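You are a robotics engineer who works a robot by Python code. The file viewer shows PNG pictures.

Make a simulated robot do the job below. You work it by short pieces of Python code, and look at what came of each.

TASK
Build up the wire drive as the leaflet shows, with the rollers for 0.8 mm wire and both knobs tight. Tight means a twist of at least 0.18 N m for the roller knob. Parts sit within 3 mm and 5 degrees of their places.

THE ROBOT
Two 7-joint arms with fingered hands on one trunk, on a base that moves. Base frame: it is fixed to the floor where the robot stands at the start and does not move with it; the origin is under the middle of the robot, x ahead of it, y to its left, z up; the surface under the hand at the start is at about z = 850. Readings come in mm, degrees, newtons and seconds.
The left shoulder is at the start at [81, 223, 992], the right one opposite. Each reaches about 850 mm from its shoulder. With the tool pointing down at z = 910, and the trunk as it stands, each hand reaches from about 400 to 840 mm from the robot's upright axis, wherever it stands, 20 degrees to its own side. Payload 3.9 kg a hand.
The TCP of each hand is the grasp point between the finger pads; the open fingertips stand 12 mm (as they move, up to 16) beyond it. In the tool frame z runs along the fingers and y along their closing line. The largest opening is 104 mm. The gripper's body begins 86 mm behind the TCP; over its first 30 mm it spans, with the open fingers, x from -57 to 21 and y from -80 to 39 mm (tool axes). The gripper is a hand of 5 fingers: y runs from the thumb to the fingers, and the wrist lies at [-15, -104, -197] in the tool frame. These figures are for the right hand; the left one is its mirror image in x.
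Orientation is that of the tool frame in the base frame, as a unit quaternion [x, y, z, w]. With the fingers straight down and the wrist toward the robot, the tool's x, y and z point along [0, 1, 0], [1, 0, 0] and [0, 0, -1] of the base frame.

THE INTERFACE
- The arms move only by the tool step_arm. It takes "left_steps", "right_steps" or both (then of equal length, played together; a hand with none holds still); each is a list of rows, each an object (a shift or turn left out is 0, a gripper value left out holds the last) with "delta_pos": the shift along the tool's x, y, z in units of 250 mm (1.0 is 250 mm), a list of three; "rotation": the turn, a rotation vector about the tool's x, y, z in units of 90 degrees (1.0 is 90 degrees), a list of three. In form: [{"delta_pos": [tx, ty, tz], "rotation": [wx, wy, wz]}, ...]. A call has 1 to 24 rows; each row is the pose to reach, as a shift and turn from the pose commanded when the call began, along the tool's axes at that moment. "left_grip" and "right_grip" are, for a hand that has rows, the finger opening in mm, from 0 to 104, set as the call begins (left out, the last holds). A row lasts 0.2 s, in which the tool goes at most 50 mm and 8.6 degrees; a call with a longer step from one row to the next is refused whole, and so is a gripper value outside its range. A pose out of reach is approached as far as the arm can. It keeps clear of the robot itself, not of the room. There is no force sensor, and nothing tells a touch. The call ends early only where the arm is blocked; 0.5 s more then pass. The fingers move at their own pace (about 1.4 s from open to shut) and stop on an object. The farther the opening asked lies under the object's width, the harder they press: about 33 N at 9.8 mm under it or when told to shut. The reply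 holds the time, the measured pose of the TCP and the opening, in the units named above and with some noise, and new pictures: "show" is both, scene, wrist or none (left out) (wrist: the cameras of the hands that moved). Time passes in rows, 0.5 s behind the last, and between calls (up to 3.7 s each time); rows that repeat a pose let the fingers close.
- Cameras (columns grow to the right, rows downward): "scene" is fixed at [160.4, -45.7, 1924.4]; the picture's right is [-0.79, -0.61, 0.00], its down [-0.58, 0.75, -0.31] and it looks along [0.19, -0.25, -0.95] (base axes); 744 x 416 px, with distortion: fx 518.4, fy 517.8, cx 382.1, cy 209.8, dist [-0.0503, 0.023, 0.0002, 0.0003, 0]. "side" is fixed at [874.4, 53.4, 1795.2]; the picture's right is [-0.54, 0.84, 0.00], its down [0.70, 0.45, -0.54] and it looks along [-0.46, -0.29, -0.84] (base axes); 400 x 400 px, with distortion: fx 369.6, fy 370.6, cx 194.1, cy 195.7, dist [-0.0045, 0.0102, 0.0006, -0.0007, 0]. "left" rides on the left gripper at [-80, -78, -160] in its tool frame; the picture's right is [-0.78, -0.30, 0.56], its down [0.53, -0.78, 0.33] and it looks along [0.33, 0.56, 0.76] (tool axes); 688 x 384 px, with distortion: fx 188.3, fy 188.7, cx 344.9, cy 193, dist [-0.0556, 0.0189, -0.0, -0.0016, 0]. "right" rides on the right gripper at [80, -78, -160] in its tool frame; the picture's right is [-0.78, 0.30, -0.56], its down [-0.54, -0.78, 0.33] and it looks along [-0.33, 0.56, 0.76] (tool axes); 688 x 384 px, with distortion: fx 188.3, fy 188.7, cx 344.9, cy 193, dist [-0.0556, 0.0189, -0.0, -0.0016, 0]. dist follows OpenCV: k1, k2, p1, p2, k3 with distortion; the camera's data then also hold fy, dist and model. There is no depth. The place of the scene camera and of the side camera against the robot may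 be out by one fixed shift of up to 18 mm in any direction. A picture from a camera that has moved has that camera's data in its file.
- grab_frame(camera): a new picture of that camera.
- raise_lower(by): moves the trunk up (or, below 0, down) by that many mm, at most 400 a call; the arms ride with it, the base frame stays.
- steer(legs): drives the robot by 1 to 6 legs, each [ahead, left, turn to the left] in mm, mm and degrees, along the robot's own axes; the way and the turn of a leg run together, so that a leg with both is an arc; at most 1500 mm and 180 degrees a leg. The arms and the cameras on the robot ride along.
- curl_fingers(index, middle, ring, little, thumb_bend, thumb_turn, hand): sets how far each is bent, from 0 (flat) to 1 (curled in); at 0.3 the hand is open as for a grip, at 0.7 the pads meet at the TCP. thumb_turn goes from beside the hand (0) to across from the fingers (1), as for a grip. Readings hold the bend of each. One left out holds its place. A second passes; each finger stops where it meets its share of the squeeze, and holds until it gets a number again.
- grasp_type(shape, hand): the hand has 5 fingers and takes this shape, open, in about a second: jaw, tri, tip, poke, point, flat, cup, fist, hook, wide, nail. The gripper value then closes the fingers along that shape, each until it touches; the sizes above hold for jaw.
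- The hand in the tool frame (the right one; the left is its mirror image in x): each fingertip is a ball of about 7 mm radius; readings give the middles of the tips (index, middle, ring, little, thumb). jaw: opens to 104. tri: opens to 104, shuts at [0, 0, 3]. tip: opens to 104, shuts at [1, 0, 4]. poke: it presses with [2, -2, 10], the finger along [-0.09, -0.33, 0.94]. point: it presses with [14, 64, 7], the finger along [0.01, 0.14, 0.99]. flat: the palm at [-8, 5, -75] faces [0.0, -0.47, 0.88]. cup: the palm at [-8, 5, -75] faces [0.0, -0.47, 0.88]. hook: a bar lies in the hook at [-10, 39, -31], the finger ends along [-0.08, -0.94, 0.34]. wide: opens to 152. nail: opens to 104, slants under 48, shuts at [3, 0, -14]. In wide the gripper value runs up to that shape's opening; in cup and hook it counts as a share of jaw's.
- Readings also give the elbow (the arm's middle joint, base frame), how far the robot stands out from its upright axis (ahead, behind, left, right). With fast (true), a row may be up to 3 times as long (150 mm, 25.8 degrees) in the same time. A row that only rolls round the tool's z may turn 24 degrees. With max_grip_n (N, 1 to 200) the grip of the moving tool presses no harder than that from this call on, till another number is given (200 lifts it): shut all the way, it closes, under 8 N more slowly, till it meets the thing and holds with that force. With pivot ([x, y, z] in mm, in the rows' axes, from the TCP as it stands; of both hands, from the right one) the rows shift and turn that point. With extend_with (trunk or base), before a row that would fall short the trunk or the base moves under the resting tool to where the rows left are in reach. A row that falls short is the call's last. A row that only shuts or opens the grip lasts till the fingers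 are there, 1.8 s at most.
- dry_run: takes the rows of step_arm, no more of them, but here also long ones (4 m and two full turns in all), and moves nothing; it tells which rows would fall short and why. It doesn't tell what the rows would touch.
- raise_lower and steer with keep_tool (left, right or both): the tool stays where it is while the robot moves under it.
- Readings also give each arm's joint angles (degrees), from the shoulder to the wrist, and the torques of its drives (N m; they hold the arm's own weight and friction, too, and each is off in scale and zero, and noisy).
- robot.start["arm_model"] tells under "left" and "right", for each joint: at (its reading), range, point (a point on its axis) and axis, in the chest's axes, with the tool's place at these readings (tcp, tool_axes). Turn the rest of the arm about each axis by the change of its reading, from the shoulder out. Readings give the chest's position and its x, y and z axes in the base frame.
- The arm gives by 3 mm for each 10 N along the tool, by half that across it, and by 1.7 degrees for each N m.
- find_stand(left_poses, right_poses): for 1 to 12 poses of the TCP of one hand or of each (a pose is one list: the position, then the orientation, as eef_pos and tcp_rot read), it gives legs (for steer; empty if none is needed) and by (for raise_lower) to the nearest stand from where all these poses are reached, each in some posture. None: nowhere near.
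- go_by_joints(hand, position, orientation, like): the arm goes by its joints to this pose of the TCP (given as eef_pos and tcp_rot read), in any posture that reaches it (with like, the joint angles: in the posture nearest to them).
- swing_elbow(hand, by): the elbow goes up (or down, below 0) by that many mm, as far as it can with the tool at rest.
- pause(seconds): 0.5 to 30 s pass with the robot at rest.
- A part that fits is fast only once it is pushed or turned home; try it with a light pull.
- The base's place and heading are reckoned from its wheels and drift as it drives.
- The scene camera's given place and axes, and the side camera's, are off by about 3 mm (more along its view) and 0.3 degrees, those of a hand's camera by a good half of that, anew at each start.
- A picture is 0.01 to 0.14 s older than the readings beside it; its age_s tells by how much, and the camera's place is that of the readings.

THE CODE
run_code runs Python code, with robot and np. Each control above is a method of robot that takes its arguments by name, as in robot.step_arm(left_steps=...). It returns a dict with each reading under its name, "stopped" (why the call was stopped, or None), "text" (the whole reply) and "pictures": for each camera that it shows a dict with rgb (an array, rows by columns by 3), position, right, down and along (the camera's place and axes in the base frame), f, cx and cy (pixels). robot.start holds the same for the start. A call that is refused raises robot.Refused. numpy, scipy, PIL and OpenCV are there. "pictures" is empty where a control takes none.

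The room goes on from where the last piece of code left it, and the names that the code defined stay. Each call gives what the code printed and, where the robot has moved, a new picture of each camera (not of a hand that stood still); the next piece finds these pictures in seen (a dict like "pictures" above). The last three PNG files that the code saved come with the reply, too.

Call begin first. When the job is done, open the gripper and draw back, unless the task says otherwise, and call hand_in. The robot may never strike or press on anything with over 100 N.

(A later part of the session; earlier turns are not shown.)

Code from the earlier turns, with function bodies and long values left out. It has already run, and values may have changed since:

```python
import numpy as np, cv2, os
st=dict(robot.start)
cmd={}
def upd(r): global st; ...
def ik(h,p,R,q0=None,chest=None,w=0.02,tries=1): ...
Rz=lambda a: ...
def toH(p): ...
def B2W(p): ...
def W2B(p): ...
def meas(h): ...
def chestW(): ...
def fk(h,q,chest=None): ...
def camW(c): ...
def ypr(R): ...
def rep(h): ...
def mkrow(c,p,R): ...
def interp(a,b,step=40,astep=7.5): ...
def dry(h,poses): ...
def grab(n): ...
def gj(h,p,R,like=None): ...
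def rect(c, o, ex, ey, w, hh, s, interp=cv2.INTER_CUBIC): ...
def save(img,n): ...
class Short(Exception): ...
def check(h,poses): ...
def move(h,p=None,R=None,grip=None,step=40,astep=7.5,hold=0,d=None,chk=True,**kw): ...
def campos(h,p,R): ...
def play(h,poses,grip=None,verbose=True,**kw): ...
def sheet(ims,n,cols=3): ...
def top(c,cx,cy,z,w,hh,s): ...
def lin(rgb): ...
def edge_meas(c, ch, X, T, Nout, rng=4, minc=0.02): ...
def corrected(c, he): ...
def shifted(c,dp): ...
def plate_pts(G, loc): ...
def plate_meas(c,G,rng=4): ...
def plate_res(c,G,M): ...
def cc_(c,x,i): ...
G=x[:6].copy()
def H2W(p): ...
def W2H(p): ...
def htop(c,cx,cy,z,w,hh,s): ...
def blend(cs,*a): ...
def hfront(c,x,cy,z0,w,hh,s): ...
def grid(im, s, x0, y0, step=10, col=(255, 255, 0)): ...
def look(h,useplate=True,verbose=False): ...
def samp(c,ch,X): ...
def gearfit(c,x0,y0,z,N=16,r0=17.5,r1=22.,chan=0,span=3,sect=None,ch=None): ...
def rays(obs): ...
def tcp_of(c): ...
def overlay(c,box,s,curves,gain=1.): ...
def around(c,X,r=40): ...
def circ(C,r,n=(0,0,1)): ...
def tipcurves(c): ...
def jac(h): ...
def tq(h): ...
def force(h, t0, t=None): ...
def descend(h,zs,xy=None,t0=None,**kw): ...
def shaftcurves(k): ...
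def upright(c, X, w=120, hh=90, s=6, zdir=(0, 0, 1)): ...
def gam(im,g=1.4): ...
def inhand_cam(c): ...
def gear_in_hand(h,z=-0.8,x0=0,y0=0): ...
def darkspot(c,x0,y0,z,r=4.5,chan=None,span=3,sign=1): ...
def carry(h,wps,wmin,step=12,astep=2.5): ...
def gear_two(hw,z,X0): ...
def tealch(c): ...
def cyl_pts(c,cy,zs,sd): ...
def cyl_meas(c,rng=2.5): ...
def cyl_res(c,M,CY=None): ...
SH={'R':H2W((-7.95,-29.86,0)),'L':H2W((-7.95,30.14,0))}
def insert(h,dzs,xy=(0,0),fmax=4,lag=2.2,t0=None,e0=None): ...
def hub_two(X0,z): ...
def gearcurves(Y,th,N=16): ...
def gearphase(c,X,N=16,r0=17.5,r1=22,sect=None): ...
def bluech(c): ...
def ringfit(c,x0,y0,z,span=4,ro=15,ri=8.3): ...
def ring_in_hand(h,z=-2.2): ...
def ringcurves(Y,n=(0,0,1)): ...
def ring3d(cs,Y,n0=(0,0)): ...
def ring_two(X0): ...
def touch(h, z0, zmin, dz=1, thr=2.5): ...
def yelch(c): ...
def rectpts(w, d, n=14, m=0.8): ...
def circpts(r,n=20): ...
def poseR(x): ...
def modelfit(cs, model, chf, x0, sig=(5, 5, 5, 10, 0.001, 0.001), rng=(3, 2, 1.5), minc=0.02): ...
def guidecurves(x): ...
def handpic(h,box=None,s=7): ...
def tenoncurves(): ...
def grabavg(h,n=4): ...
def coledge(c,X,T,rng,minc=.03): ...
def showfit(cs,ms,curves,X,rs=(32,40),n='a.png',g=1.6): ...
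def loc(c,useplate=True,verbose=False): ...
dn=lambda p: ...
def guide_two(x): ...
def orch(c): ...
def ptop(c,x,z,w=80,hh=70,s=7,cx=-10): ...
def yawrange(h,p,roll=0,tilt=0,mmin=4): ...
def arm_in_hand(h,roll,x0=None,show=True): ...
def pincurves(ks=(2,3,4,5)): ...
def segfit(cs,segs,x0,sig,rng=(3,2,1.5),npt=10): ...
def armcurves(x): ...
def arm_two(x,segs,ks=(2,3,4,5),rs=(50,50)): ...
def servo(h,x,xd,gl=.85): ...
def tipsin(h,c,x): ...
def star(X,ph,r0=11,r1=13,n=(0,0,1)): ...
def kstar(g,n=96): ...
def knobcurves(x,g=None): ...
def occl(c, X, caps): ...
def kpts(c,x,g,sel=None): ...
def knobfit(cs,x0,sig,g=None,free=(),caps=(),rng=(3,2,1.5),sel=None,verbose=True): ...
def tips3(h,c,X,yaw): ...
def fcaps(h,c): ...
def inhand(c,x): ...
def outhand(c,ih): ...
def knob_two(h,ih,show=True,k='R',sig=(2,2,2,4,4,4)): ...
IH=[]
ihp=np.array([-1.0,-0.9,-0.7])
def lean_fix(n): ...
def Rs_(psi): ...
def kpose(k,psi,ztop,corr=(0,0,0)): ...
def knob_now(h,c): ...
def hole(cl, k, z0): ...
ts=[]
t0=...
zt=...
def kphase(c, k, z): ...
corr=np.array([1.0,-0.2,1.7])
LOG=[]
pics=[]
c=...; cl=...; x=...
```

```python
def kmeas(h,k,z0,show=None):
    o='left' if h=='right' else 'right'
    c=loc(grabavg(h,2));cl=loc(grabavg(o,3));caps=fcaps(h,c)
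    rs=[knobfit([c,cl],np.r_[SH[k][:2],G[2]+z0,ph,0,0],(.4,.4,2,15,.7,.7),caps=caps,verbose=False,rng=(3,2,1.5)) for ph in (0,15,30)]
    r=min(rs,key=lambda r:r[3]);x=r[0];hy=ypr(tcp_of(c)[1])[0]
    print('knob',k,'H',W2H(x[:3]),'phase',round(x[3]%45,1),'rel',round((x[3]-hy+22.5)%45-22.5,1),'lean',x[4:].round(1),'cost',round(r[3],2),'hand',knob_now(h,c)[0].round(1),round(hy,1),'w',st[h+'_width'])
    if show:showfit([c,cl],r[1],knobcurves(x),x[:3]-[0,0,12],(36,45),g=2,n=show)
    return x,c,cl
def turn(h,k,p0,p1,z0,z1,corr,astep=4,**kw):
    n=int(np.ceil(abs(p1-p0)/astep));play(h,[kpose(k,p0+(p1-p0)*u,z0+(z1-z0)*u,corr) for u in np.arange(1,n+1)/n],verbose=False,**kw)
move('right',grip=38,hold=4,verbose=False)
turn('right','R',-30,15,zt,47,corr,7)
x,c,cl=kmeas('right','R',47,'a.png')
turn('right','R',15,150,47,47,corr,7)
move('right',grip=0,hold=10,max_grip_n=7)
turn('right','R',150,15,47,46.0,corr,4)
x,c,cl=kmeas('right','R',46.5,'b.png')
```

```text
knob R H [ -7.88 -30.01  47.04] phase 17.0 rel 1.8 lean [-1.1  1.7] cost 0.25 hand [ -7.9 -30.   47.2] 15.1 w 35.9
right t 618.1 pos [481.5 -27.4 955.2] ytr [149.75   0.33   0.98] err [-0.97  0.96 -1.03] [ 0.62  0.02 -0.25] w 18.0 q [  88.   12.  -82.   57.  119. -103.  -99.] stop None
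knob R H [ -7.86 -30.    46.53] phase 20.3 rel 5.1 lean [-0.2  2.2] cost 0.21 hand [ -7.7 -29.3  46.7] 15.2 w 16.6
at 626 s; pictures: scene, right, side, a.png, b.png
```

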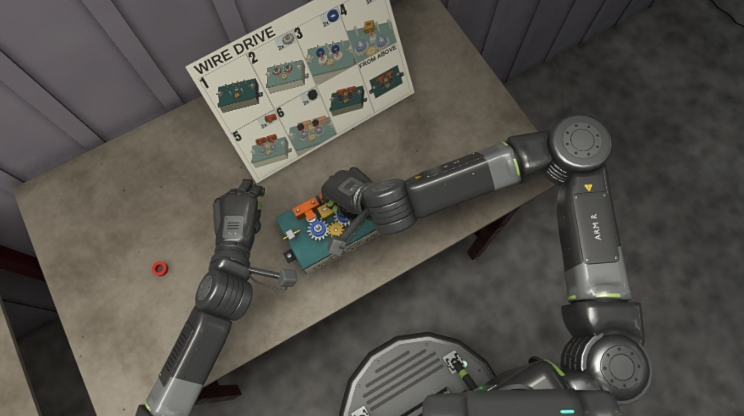

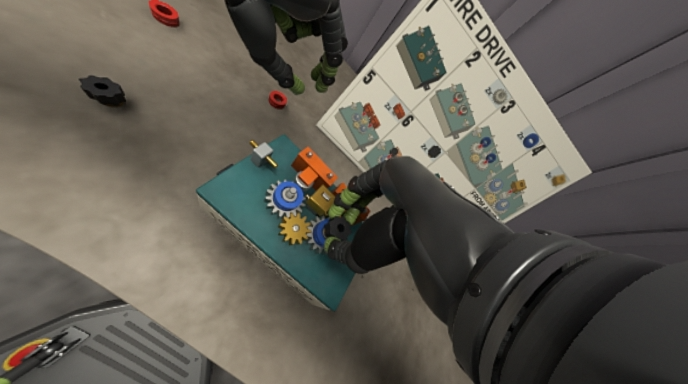

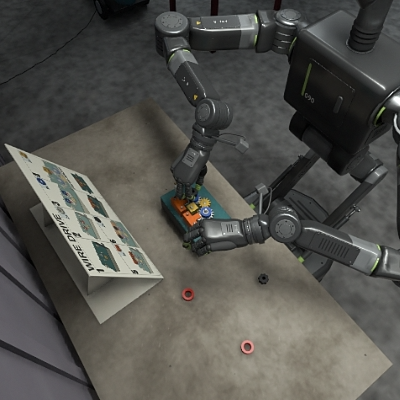

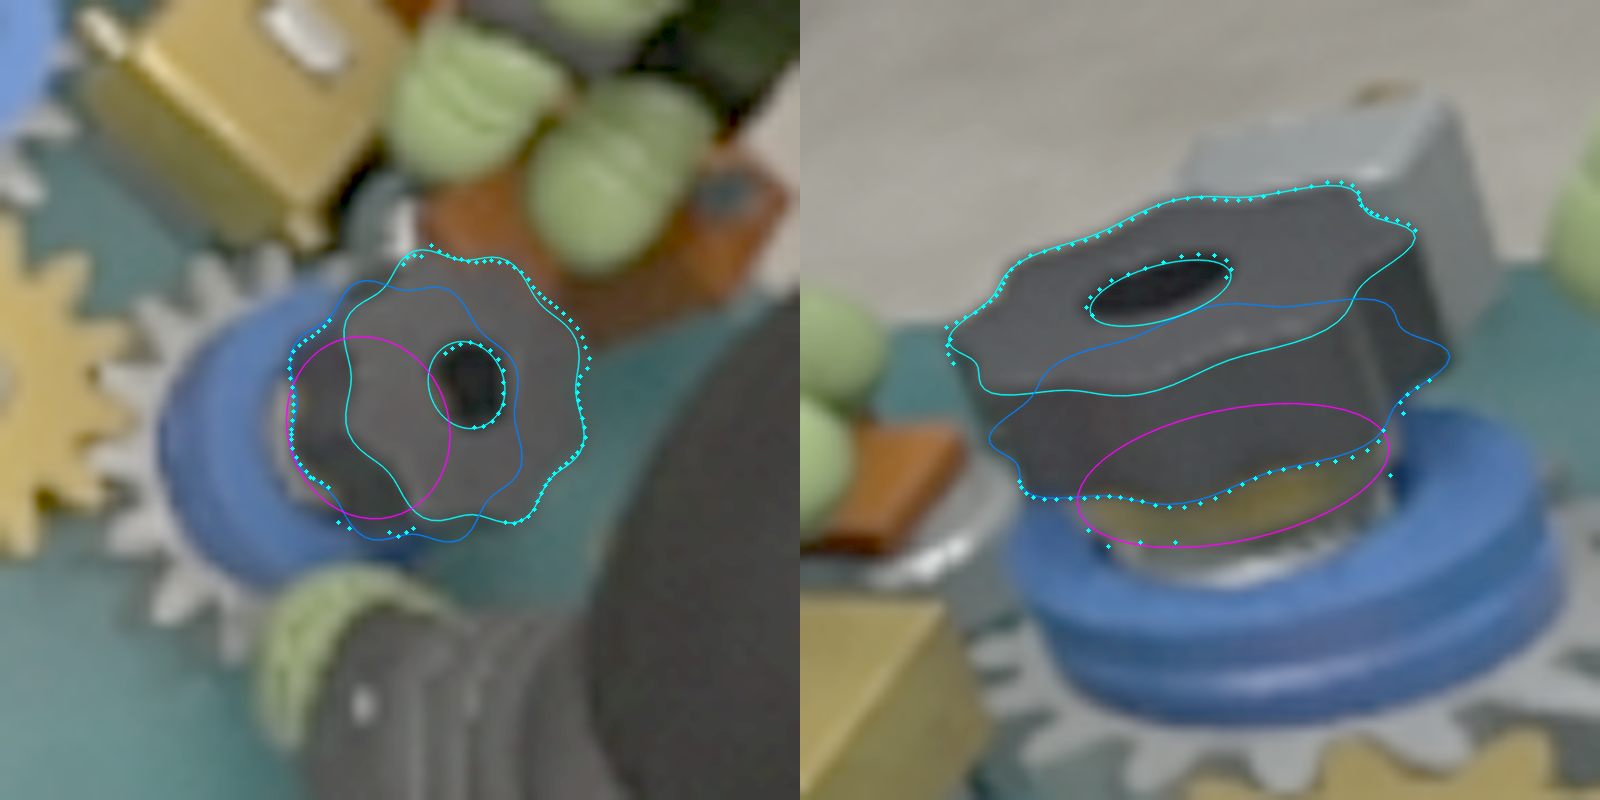

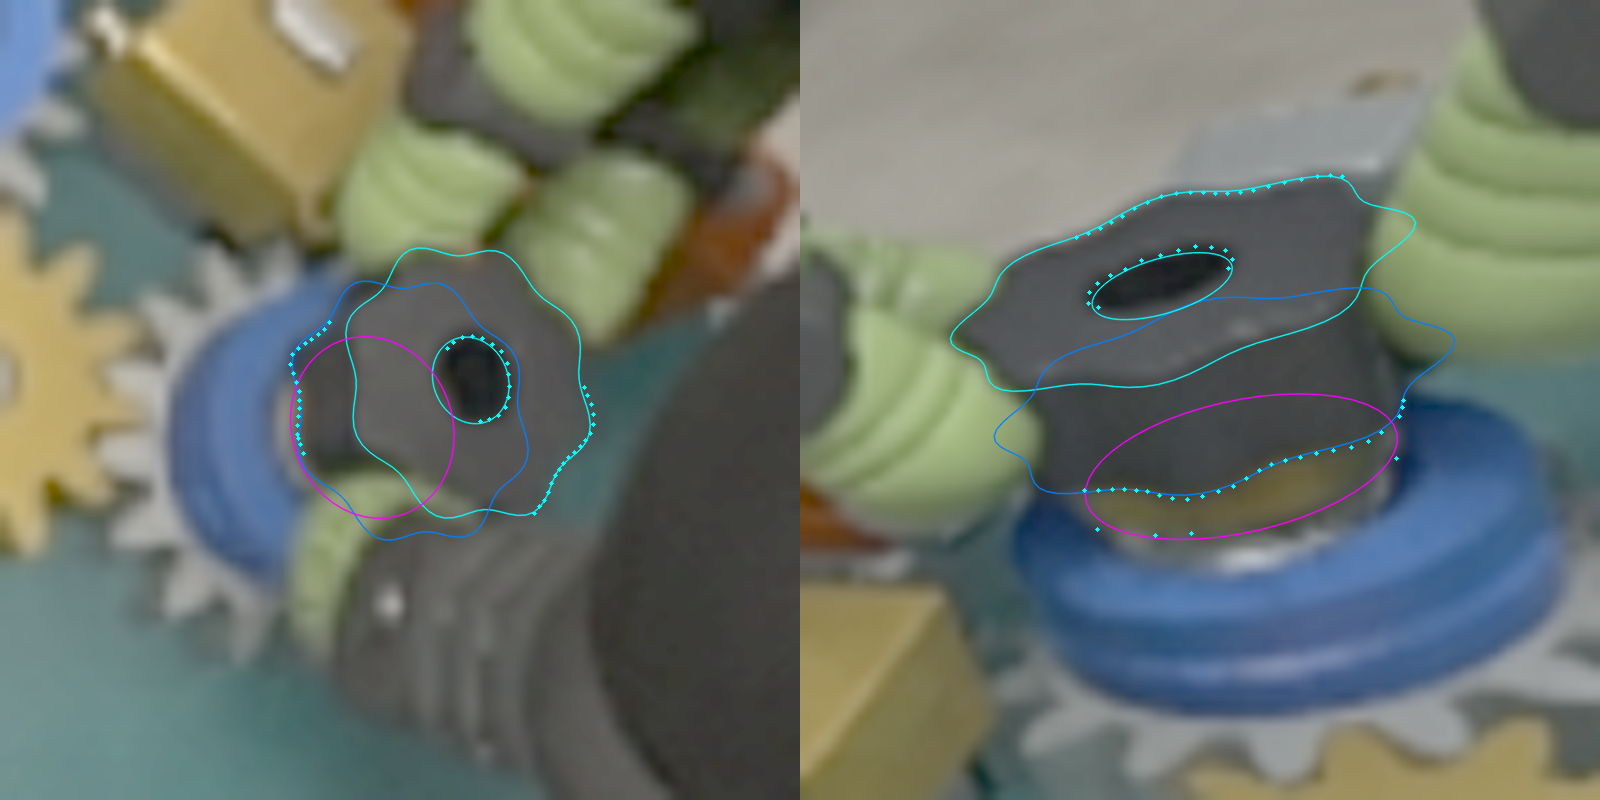

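```python
zk=W2H(x[:3])[2];zc=46.0
def stroke(h,k,zk,zc,p0,p1,corr,N=7,show=None,opening=38):
    psi=ypr(cmd[h][1])[0]
    move(h,grip=opening,hold=4,verbose=False)
    turn(h,k,psi,p0,zc,zk-.2,corr,7)
    move(h,grip=0,hold=9,max_grip_n=N,verbose=False)
    dz=1.3*abs(p1-p0)/360
    turn(h,k,p0,p1,zk-.2,zk-.4-dz,corr,4)
    x,c,cl=kmeas(h,k,zk-dz,show);return x,zk-.4-dz,c,cl
for i in range(4):
    x,zc,c,cl=stroke('right','R',zk,zc,150,15,corr,show='a.png')
    z2=W2H(x[:3])[2];print(tq('right')[4:],[st['right_fingertips'][j] for j in(0,1,4)]);d_=zk-z2;zk=z2
    if d_<.2:break
```

```text
knob R H [ -7.74 -30.13  45.99] phase 31.4 rel 16.2 lean [-0.3  2.5] cost 0.23 hand [ -7.7 -29.9  45.7] 15.3 w 20.2
[-0.85  0.09 -0.05] [[8.2, 15.6, 4.3], [-8.2, 16.5, 3.8], [-1.1, -19.0, 2.4]]
knob R H [ -7.86 -29.99  45.7 ] phase 34.2 rel 19.4 lean [-0.2  2.4] cost 0.28 hand [ -7.5 -30.1  45.2] 14.7 w 19.2
[-0.21  0.33  0.11] [[8.6, 13.3, 4.6], [-9.0, 13.3, 4.0], [0.4, -19.3, 1.7]]
knob R H [ -7.87 -29.88  45.39] phase 39.8 rel -20.0 lean [0.3 2.8] cost 0.23 hand [ -8.3 -28.4  45.1] 14.8 w 17.7
[-0.97 -0.31 -0.1 ] [[9.9, 13.1, 3.8], [-8.9, 15.6, 3.9], [0.8, -18.9, 2.4]]
knob R H [ -7.92 -29.86  44.95] phase 2.8 rel -12.2 lean [0.3 2.8] cost 0.26 hand [ -8.3 -29.7  45. ] 14.9 w 17.3
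[-0.4   0.16  0.1 ] [[9.0, 14.1, 4.1], [-9.2, 16.3, 4.7], [0.6, -19.3, 2.6]]
at 695 s; pictures: scene, side, a.png
```

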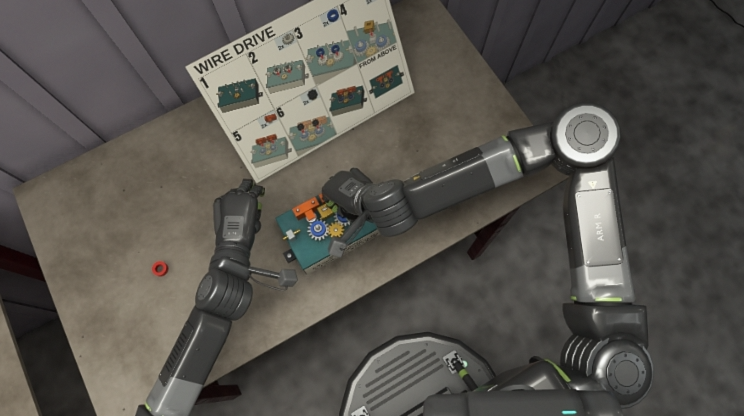

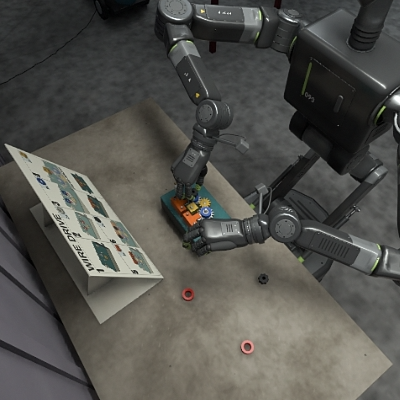

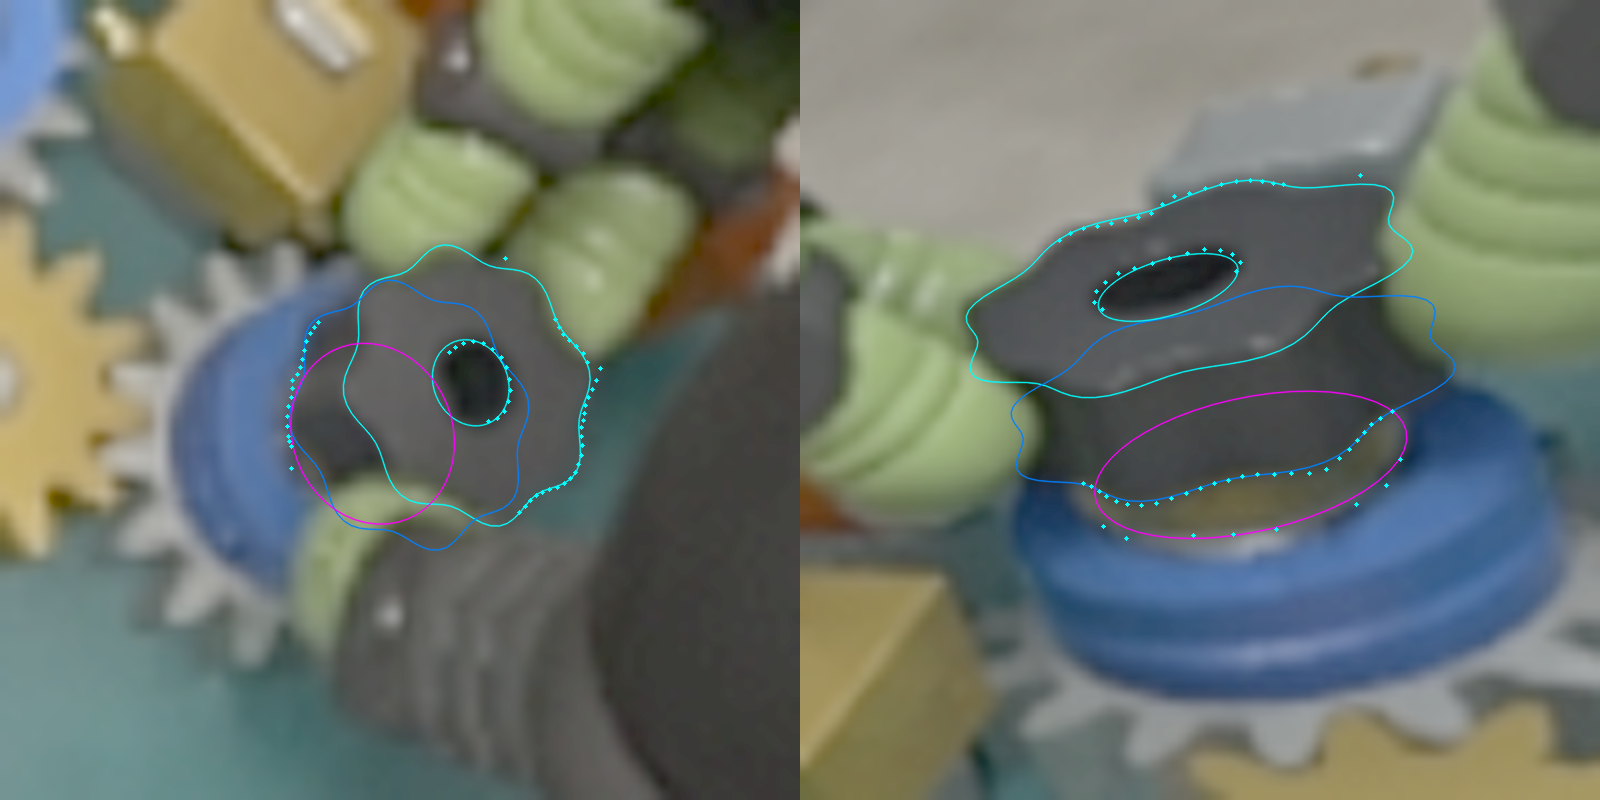

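```python
rep('right')
for i in range(2):
    p0=150+((x[3]-150+22.5)%45-22.5);p0=p0 if p0<155 else p0-45
    print('start yaw',p0)
    x,zc,c,cl=stroke('right','R',zk,zc,p0,15,corr,show='a.png')
    z2=W2H(x[:3])[2];print(tq('right')[4:],[st['right_fingertips'][j] for j in(0,1,4)]);d_=zk-z2;zk=z2
    if d_<.2:break
rep('right')
```

```text
right t 695.3 pos [482.55 -25.46 952.4 ] ytr [14.92  0.28  1.89] err [-1.82  1.26 -1.33] [ 0.45 -0.17 -0.08] w 17.3 q [ 106.   30. -108.  112.   59.  -62.   80.] stop None
start yaw 137.75569540487444
knob R H [ -7.91 -29.72  44.58] phase 24.9 rel 10.1 lean [0.1 4.7] cost 0.33 hand [ -8.3 -29.7  44.4] 14.9 w 19.7
[-0.03 -0.03 -0.03] [[9.4, 14.4, 3.9], [-8.7, 16.7, 3.9], [0.3, -19.4, 2.4]]
start yaw 114.94763468309407
knob R H [ -8.03 -29.85  44.18] phase 15.1 rel -0.1 lean [0.7 4.6] cost 0.31 hand [ -7.7 -29.7  44.3] 15.2 w 17.5
[-0.85 -0.28 -0.02] [[8.9, 14.0, 4.1], [-8.6, 14.8, 3.6], [0.8, -19.0, 3.3]]
right t 727.5 pos [483.22 -26.05 952.6 ] ytr [15.25  0.3   1.72] err [-1.15  0.67 -0.44] [ 0.29 -0.23  0.24] w 17.5 q [ 111.   27. -115.  111.   60.  -56.   84.] stop None
at 727 s; pictures: scene, side, a.png
```

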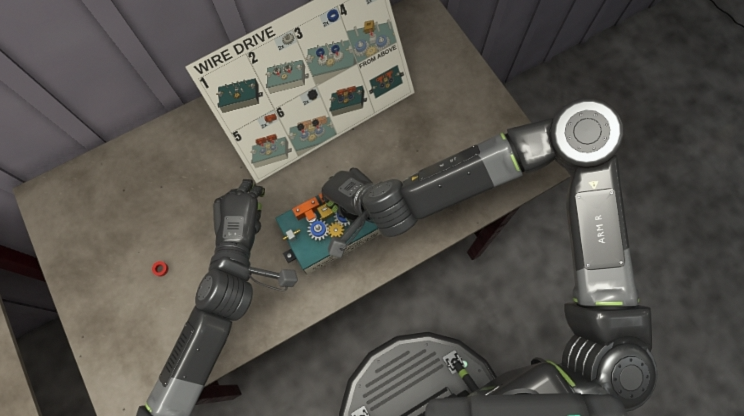

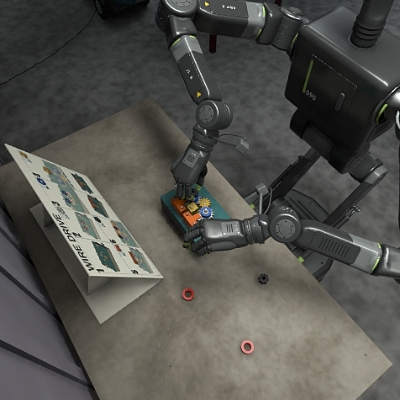

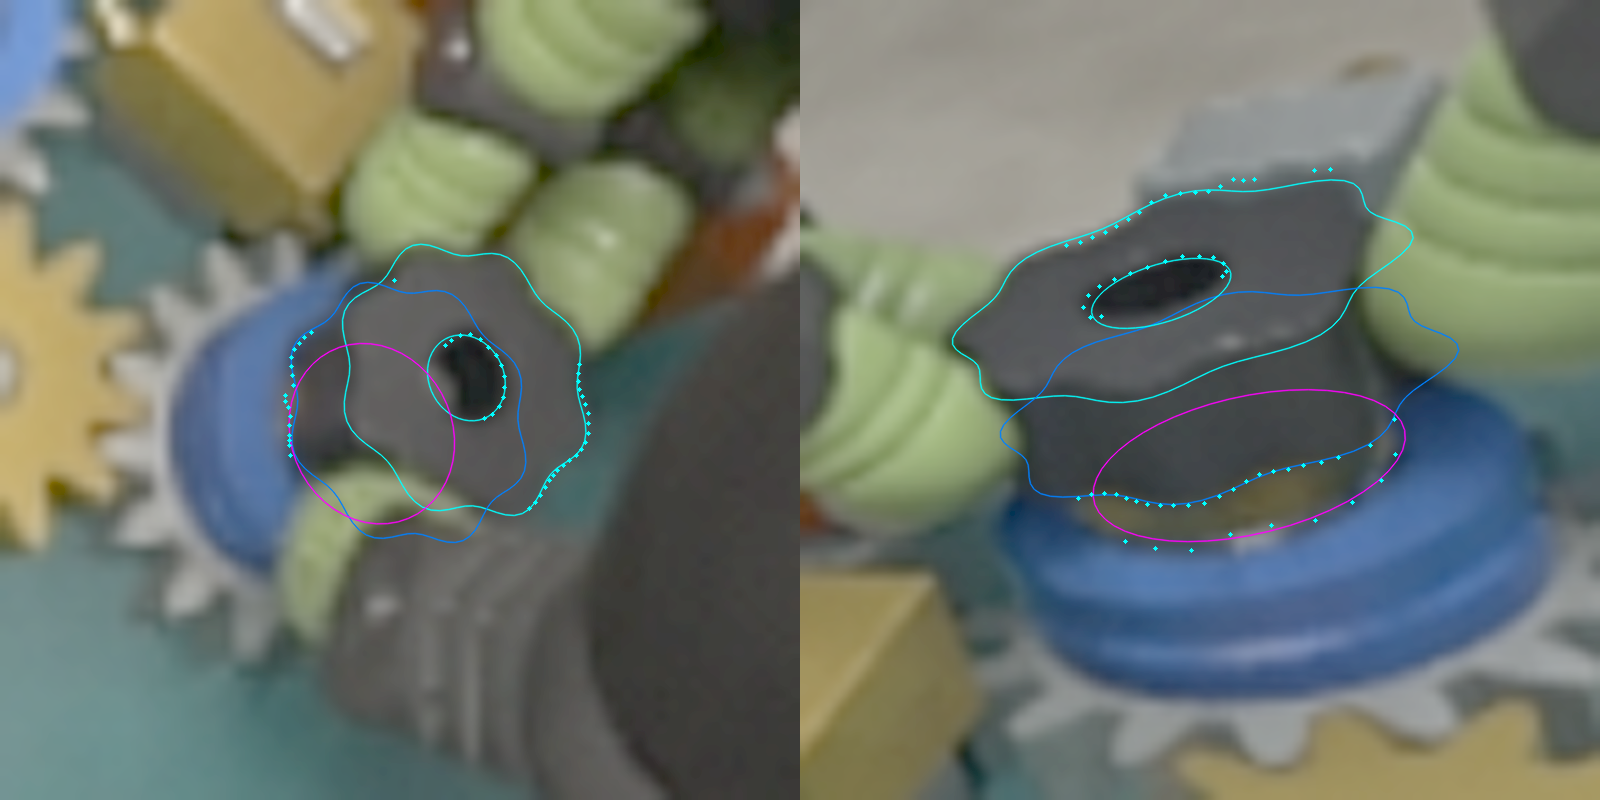

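```python
move('right',grip=38,hold=4,verbose=False)
print(st['right_elbow'] if 'right_elbow' in st else [k for k in st])
x,c,cl=kmeas('right','R',44,'a.png')
r=upd(robot.swing_elbow(hand='right',by=-70));print(r['stopped']);rep('right')
turn('right','R',15,60,zc,44,corr,7)
x,c,cl=kmeas('right','R',44)
move('right',grip=0,hold=9,max_grip_n=7,verbose=False)
x,c,cl=kmeas('right','R',44)
for psi in (45,30,15,0,-15,-30):
    turn('right','R',psi+15,psi,43.7,43.7,corr,3)
    x,c,cl=kmeas('right','R',44,'b.png')
```

```text
[138.7, -488.6, 1254.6]
knob R H [ -7.89 -29.95  44.17] phase 17.5 rel 2.4 lean [-0.3  2.2] cost 0.33 hand [ -7.2 -30.2  44.4] 15.1 w 36.9
None
right t 730.7 pos [483.09 -26.   952.3 ] ytr [15.17  0.21  1.8 ] err [-1.28  0.72 -0.74] [ 0.34 -0.13  0.16] w 36.9 q [ 96.  31. -99. 111.  55. -68.  76.] stop None
knob R H [ -8.12 -29.72  44.33] phase 17.5 rel 2.4 lean [-0.4  1.5] cost 0.42 hand [ -7.7 -29.   44.5] 60.0 w 36.9
knob R H [ -8.04 -30.04  44.11] phase 17.8 rel 2.9 lean [-0.3  0.7] cost 0.22 hand [ -8.2 -29.3  44.4] 59.9 w 15.8
knob R H [ -7.92 -30.05  44.08] phase 4.4 rel 4.4 lean [-0.  3.] cost 0.37 hand [ -8.2 -29.3  44. ] 45.0 w 15.8
knob R H [ -7.93 -30.09  43.89] phase 36.8 rel 6.9 lean [-0.8  2.1] cost 0.29 hand [ -8.1 -29.4  44.2] 29.9 w 16.3
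knob R H [ -7.9  -29.92  44.  ] phase 20.2 rel 5.0 lean [-0.3  2.3] cost 0.28 hand [ -7.6 -29.7  44. ] 15.1 w 16.9
knob R H [ -8.04 -29.76  44.1 ] phase 4.1 rel 4.3 lean [-0.3  3.4] cost 0.23 hand [ -7.7 -29.9  44.3] -0.1 w 16.9
knob R H [ -7.79 -29.9   43.91] phase 35.7 rel 5.8 lean [-0.3  4.7] cost 0.33 hand [ -7.4 -29.8  44.3] -15.1 w 16.1
knob R H [ -7.69 -29.97  43.82] phase 22.0 rel 6.6 lean [0.1 2.9] cost 0.29 hand [ -7.6 -30.2  44.7] -29.6 w 15.4
at 744 s; pictures: scene, right, side, a.png, b.png
```

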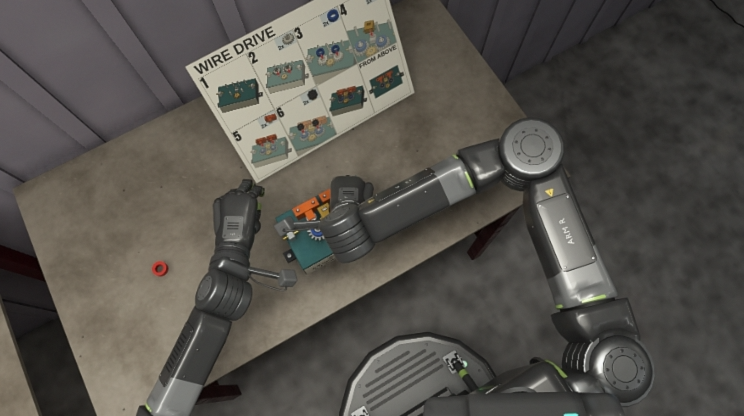

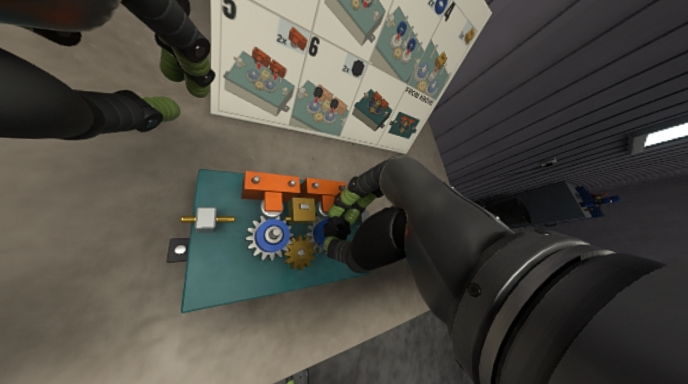

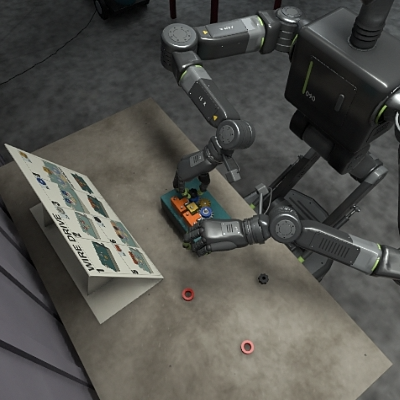

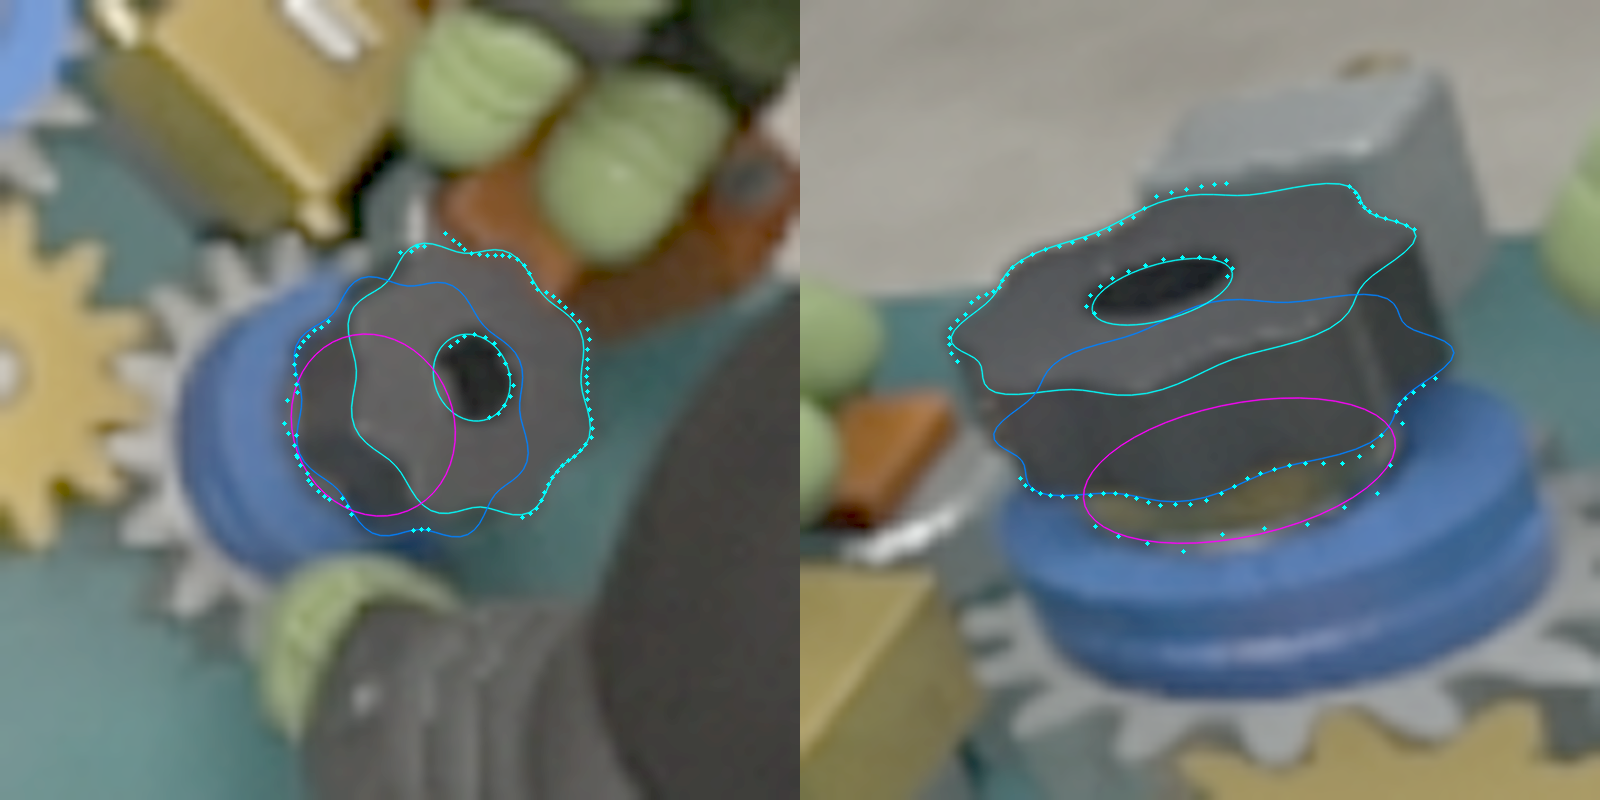

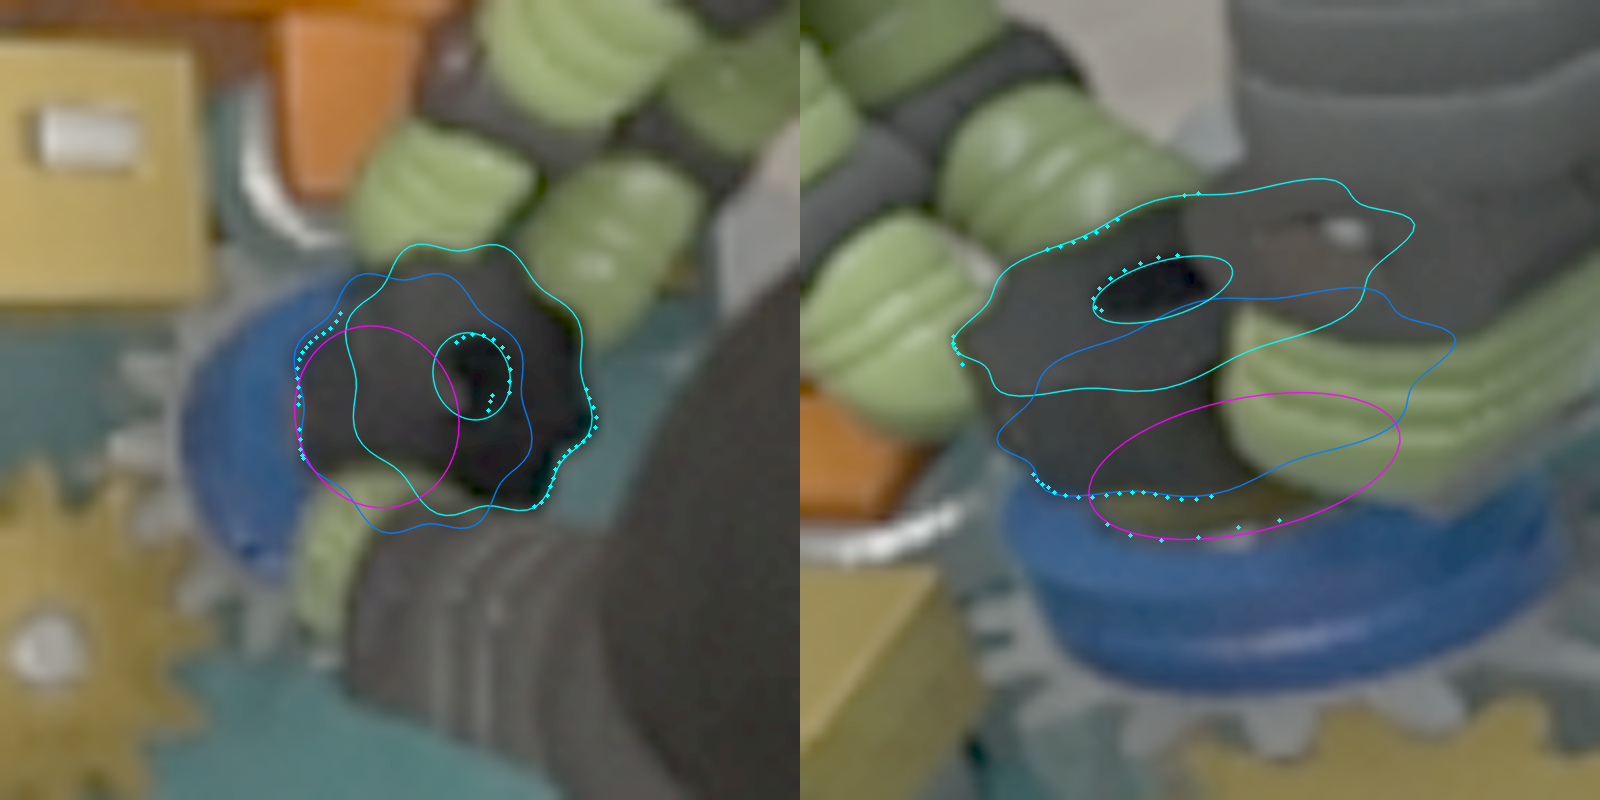

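```python
def wrap45(a):return (a+22.5)%45-22.5
def tracked(h,k,x,zc,corr,N=7,pstart=60,span=90,dstep=15,lagmax=11,off=-3):
    zk=W2H(x[:3])[2];psi=ypr(cmd[h][1])[0]
    p0=pstart+wrap45(x[3]+off-pstart)
    move(h,grip=38,hold=4,verbose=False);turn(h,k,psi,p0,zc,zk-.2,corr,7)
    move(h,grip=0,hold=9,max_grip_n=N,verbose=False)
    x,c,cl=kmeas(h,k,zk);ph=x[3];tot=0;psi=p0
    while p0-psi<span-1:
        turn(h,k,psi,psi-dstep,zk-.3,zk-.3,corr,3);psi-=dstep
        x,c,cl=kmeas(h,k,zk,'b.png');d=wrap45(x[3]-ph+dstep/2)-dstep/2;tot+=d;ph=x[3]
        lag=(p0-psi)+tot;print('   hand turned',round(p0-psi,1),'knob',round(-tot,1),'lag',round(lag,1),tq(h)[4:],[st[h+'_fingertips'][j] for j in(0,1,4)])
        if lag>lagmax:return x,zk-.3,True
    return x,zk-.3,False
zc=43.7
for i in range(3):
    x,zc,stop=tracked('right','R',x,zc,corr)
    if stop:break
```

```text
knob R H [ -7.98 -30.08  43.64] phase 21.4 rel 2.5 lean [-0.  0.] cost 0.27 hand [ -8.9 -30.4  43.8] 63.9 w 20.4
knob R H [ -7.89 -30.25  43.59] phase 5.2 rel 1.1 lean [-0.5  2.3] cost 0.32 hand [ -8.8 -30.1  43.8] 49.1 w 20.0
   hand turned 15.0 knob 16.3 lag -1.3 [-0.58  0.34  0.01] [[8.8, 16.0, 4.2], [-9.0, 15.7, 3.6], [0.2, -19.3, 2.9]]
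knob R H [ -8.02 -30.05  43.69] phase 37.0 rel 2.7 lean [-1.   1.7] cost 0.24 hand [ -8.4 -30.   43.7] 34.3 w 19.5
   hand turned 30.0 knob 29.5 lag 0.5 [-0.73  0.09 -0.06] [[8.8, 16.0, 4.2], [-9.9, 14.6, 3.2], [0.2, -19.3, 2.9]]
knob R H [ -7.81 -29.91  43.53] phase 21.4 rel 2.3 lean [0.  3.1] cost 0.28 hand [ -8.6 -30.3  43.8] 19.1 w 19.5
   hand turned 45.0 knob 45.1 lag -0.1 [-1.01 -0.35  0.01] [[8.8, 16.0, 4.2], [-9.2, 15.9, 2.5], [0.2, -19.3, 2.9]]
knob R H [ -7.92 -29.8   43.67] phase 8.6 rel 4.5 lean [-0.4  3.1] cost 0.21 hand [ -8.6 -29.9  44. ] 4.1 w 19.4
   hand turned 60.0 knob 57.8 lag 2.2 [-0.72 -0.43 -0.07] [[8.8, 16.0, 4.2], [-9.2, 15.9, 2.5], [0.2, -19.3, 2.9]]
knob R H [ -7.83 -29.91  43.48] phase 40.0 rel 5.8 lean [-1.3  4.4] cost 0.3 hand [ -8. -30.  44.] -10.8 w 20.0
   hand turned 75.0 knob 71.5 lag 3.5 [-0.99 -0.22  0.  ] [[8.8, 16.0, 4.2], [-7.6, 15.6, 3.3], [0.2, -19.3, 2.9]]
knob R H [ -7.65 -30.08  43.47] phase 27.6 rel 8.3 lean [0.1 2.7] cost 0.34 hand [ -7.9 -29.8  44.3] -25.7 w 19.5
   hand turned 90.0 knob 83.9 lag 6.1 [-1.09 -0.36  0.14] [[8.9, 15.2, 4.4], [-7.6, 15.6, 3.3], [0.2, -19.3, 2.9]]
knob R H [ -7.84 -30.08  43.75] phase 25.9 rel 1.1 lean [0.4 0.1] cost 0.32 hand [ -9.2 -30.5  43.3] 69.9 w 19.1
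knob R H [ -7.94 -29.97  43.39] phase 17.2 rel 7.6 lean [-0.3  1.9] cost 0.3 hand [ -9.2 -30.8  43.3] 54.6 w 19.5
   hand turned 15.0 knob 8.7 lag 6.3 [-0.75  0.77 -0.06] [[10.3, 15.1, 3.9], [-8.7, 16.8, 4.0], [-0.5, -16.7, 3.3]]
knob R H [ -7.87 -30.05  43.39] phase 2.4 rel 7.6 lean [-1.  1.] cost 0.26 hand [ -8.9 -30.2  43.2] 39.8 w 19.5
   hand turned 30.0 knob 23.6 lag 6.4 [-1.06  0.38  0.04] [[8.6, 15.0, 2.6], [-8.7, 16.0, 4.5], [0.4, -17.7, 2.8]]
knob R H [ -7.94 -29.95  43.57] phase 32.9 rel 8.1 lean [-1.4  2.3] cost 0.25 hand [ -8.4 -30.3  43.8] 24.7 w 19.5
   hand turned 45.0 knob 38.1 lag 6.9 [-1.39  0.02  0.09] [[9.0, 15.0, 3.7], [-8.9, 15.4, 2.3], [0.4, -17.7, 2.8]]
knob R H [ -7.79 -29.88  43.5 ] phase 18.2 rel 8.4 lean [-0.3  3.5] cost 0.29 hand [ -8.1 -29.9  43.7] 9.8 w 19.5
   hand turned 60.0 knob 52.7 lag 7.3 [-1.62 -0.3   0.1 ] [[7.7, 14.0, 4.2], [-8.9, 15.4, 2.3], [0.2, -18.5, 2.8]]
knob R H [ -7.94 -29.92  43.39] phase 4.2 rel 9.6 lean [-0.6  2.5] cost 0.25 hand [ -8.3 -29.6  43.8] -5.3 w 19.3
   hand turned 75.0 knob 66.7 lag 8.3 [-0.99 -0.67  0.03] [[8.3, 14.1, 3.7], [-9.6, 15.7, 4.6], [-1.5, -18.3, 2.6]]
knob R H [ -7.68 -29.84  43.56] phase 35.3 rel 10.8 lean [0.  2.5] cost 0.27 hand [ -7.9 -29.6  44.1] -20.5 w 19.2
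   hand turned 90.0 knob 80.6 lag 9.4 [-1.26 -1.04  0.03] [[8.7, 14.2, 3.3], [-9.6, 15.7, 4.6], [-1.5, -18.5, 2.5]]
knob R H [ -8.04 -29.83  43.71] phase 31.7 rel -0.5 lean [ 0.2 -0. ] cost 0.35 hand [ -8.6 -30.5  43.3] 77.3 w 20.5
knob R H [ -7.95 -30.07  43.36] phase 25.2 rel 7.5 lean [-0.7  0.4] cost 0.29 hand [ -8.3 -30.5  43.3] 62.6 w 20.2
   hand turned 15.0 knob 6.6 lag 8.4 [-0.17  0.34 -0.08] [[8.7, 16.6, 3.9], [-9.2, 16.1, 3.6], [0.1, -18.9, 3.3]]
knob R H [ -7.93 -30.1   43.08] phase 18.9 rel 16.7 lean [-1.   1.6] cost 0.33 hand [ -7.2 -31.1  43.1] 47.3 w 19.5
   hand turned 30.0 knob 12.8 lag 17.2 [-0.31  0.59  0.  ] [[9.3, 16.0, 3.2], [-8.9, 14.9, 4.7], [0.1, -18.9, 3.3]]
at 788 s; pictures: scene, right, side, b.png
```

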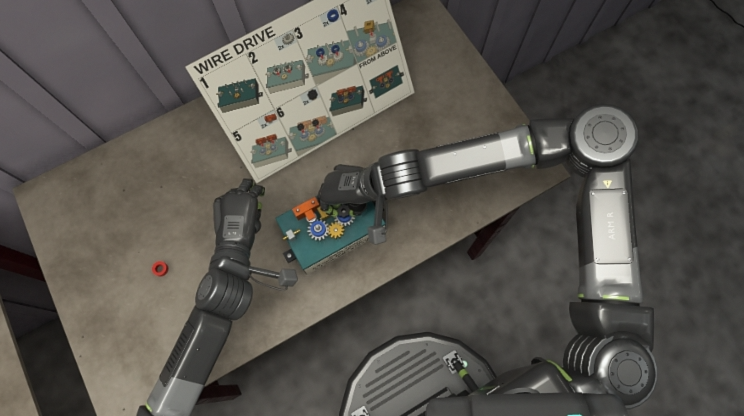

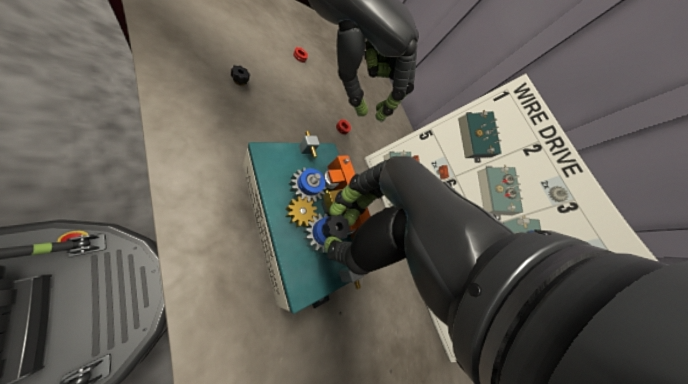

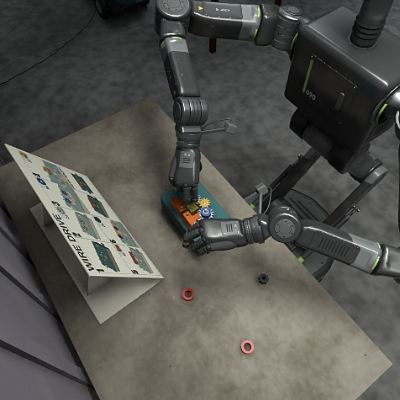

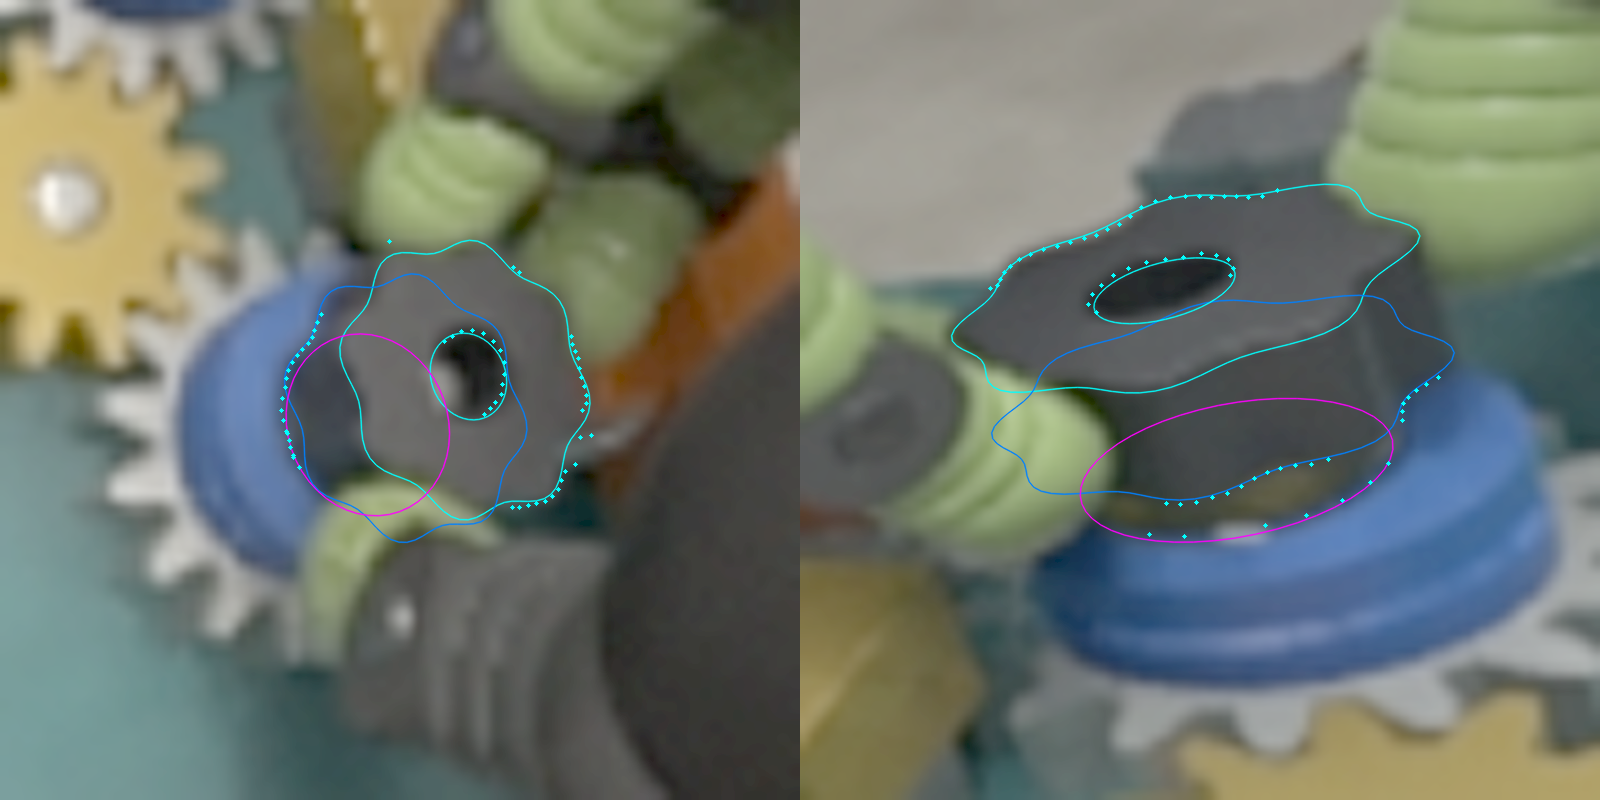

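```python
def goon(h,k,x,zc,corr,n,dstep=8):
    psi=ypr(cmd[h][1])[0];ph=x[3];tot=0
    for i in range(n):
        turn(h,k,psi,psi-dstep,zc,zc,corr,2);psi-=dstep
        x,c,cl=kmeas(h,k,43.2,'b.png');d=wrap45(x[3]-ph+dstep/2)-dstep/2;tot+=d;ph=x[3]
        print('   hand turned',(i+1)*dstep,'knob',round(-tot,1),'yaw err',round(ypr(tcp_of(c)[1])[0]-ypr(cmd[h][1])[0],2),tq(h)[4:],[st[h+'_fingertips'][j] for j in(0,1,4)])
    return x
x=goon('right','R',x,zc,corr,5)
```

```text
knob R H [ -8.03 -29.94  43.28] phase 16.3 rel 21.9 lean [-0.2  2.8] cost 0.33 hand [ -7.8 -31.2  43.1] 39.3 w 19.8
   hand turned 8 knob 2.7 yaw err 0.03 [-0.38  0.49  0.1 ] [[8.8, 16.0, 3.8], [-8.7, 15.3, 2.8], [-0.6, -17.9, 1.4]]
knob R H [ -7.73 -30.08  43.03] phase 8.5 rel 22.1 lean [-0.7  2.4] cost 0.33 hand [ -7.8 -31.4  43.3] 31.4 w 19.3
   hand turned 16 knob 10.5 yaw err 0.07 [-0.38  0.34  0.11] [[8.8, 16.0, 3.8], [-8.7, 15.3, 2.8], [0.6, -18.2, 2.8]]
knob R H [ -7.89 -30.09  43.09] phase 3.1 rel -20.4 lean [-1.6  2.3] cost 0.29 hand [ -7.9 -31.2  43.4] 23.4 w 19.6
   hand turned 24 knob 15.9 yaw err 0.15 [-0.55  0.46  0.14] [[8.0, 15.3, 3.9], [-8.7, 15.3, 2.8], [0.1, -19.3, 2.8]]
knob R H [ -7.99 -29.91  43.3 ] phase 44.7 rel -15.9 lean [-2.6  2.9] cost 0.3 hand [ -8.2 -30.8  43.2] 15.6 w 20.3
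   hand turned 32 knob 19.2 yaw err 0.28 [-0.67  0.02  0.1 ] [[8.0, 15.3, 3.9], [-8.7, 15.3, 2.8], [0.1, -19.3, 2.8]]
knob R H [ -7.82 -29.95  43.04] phase 35.9 rel -16.5 lean [-2.4  3.4] cost 0.27 hand [ -8.2 -31.1  43.7] 7.3 w 19.9
   hand turned 40 knob 28.1 yaw err 0.04 [-1.04  0.04  0.11] [[8.0, 15.3, 3.9], [-9.1, 13.8, 3.3], [0.1, -19.3, 2.8]]
at 794 s; pictures: scene, right, side, b.png
```

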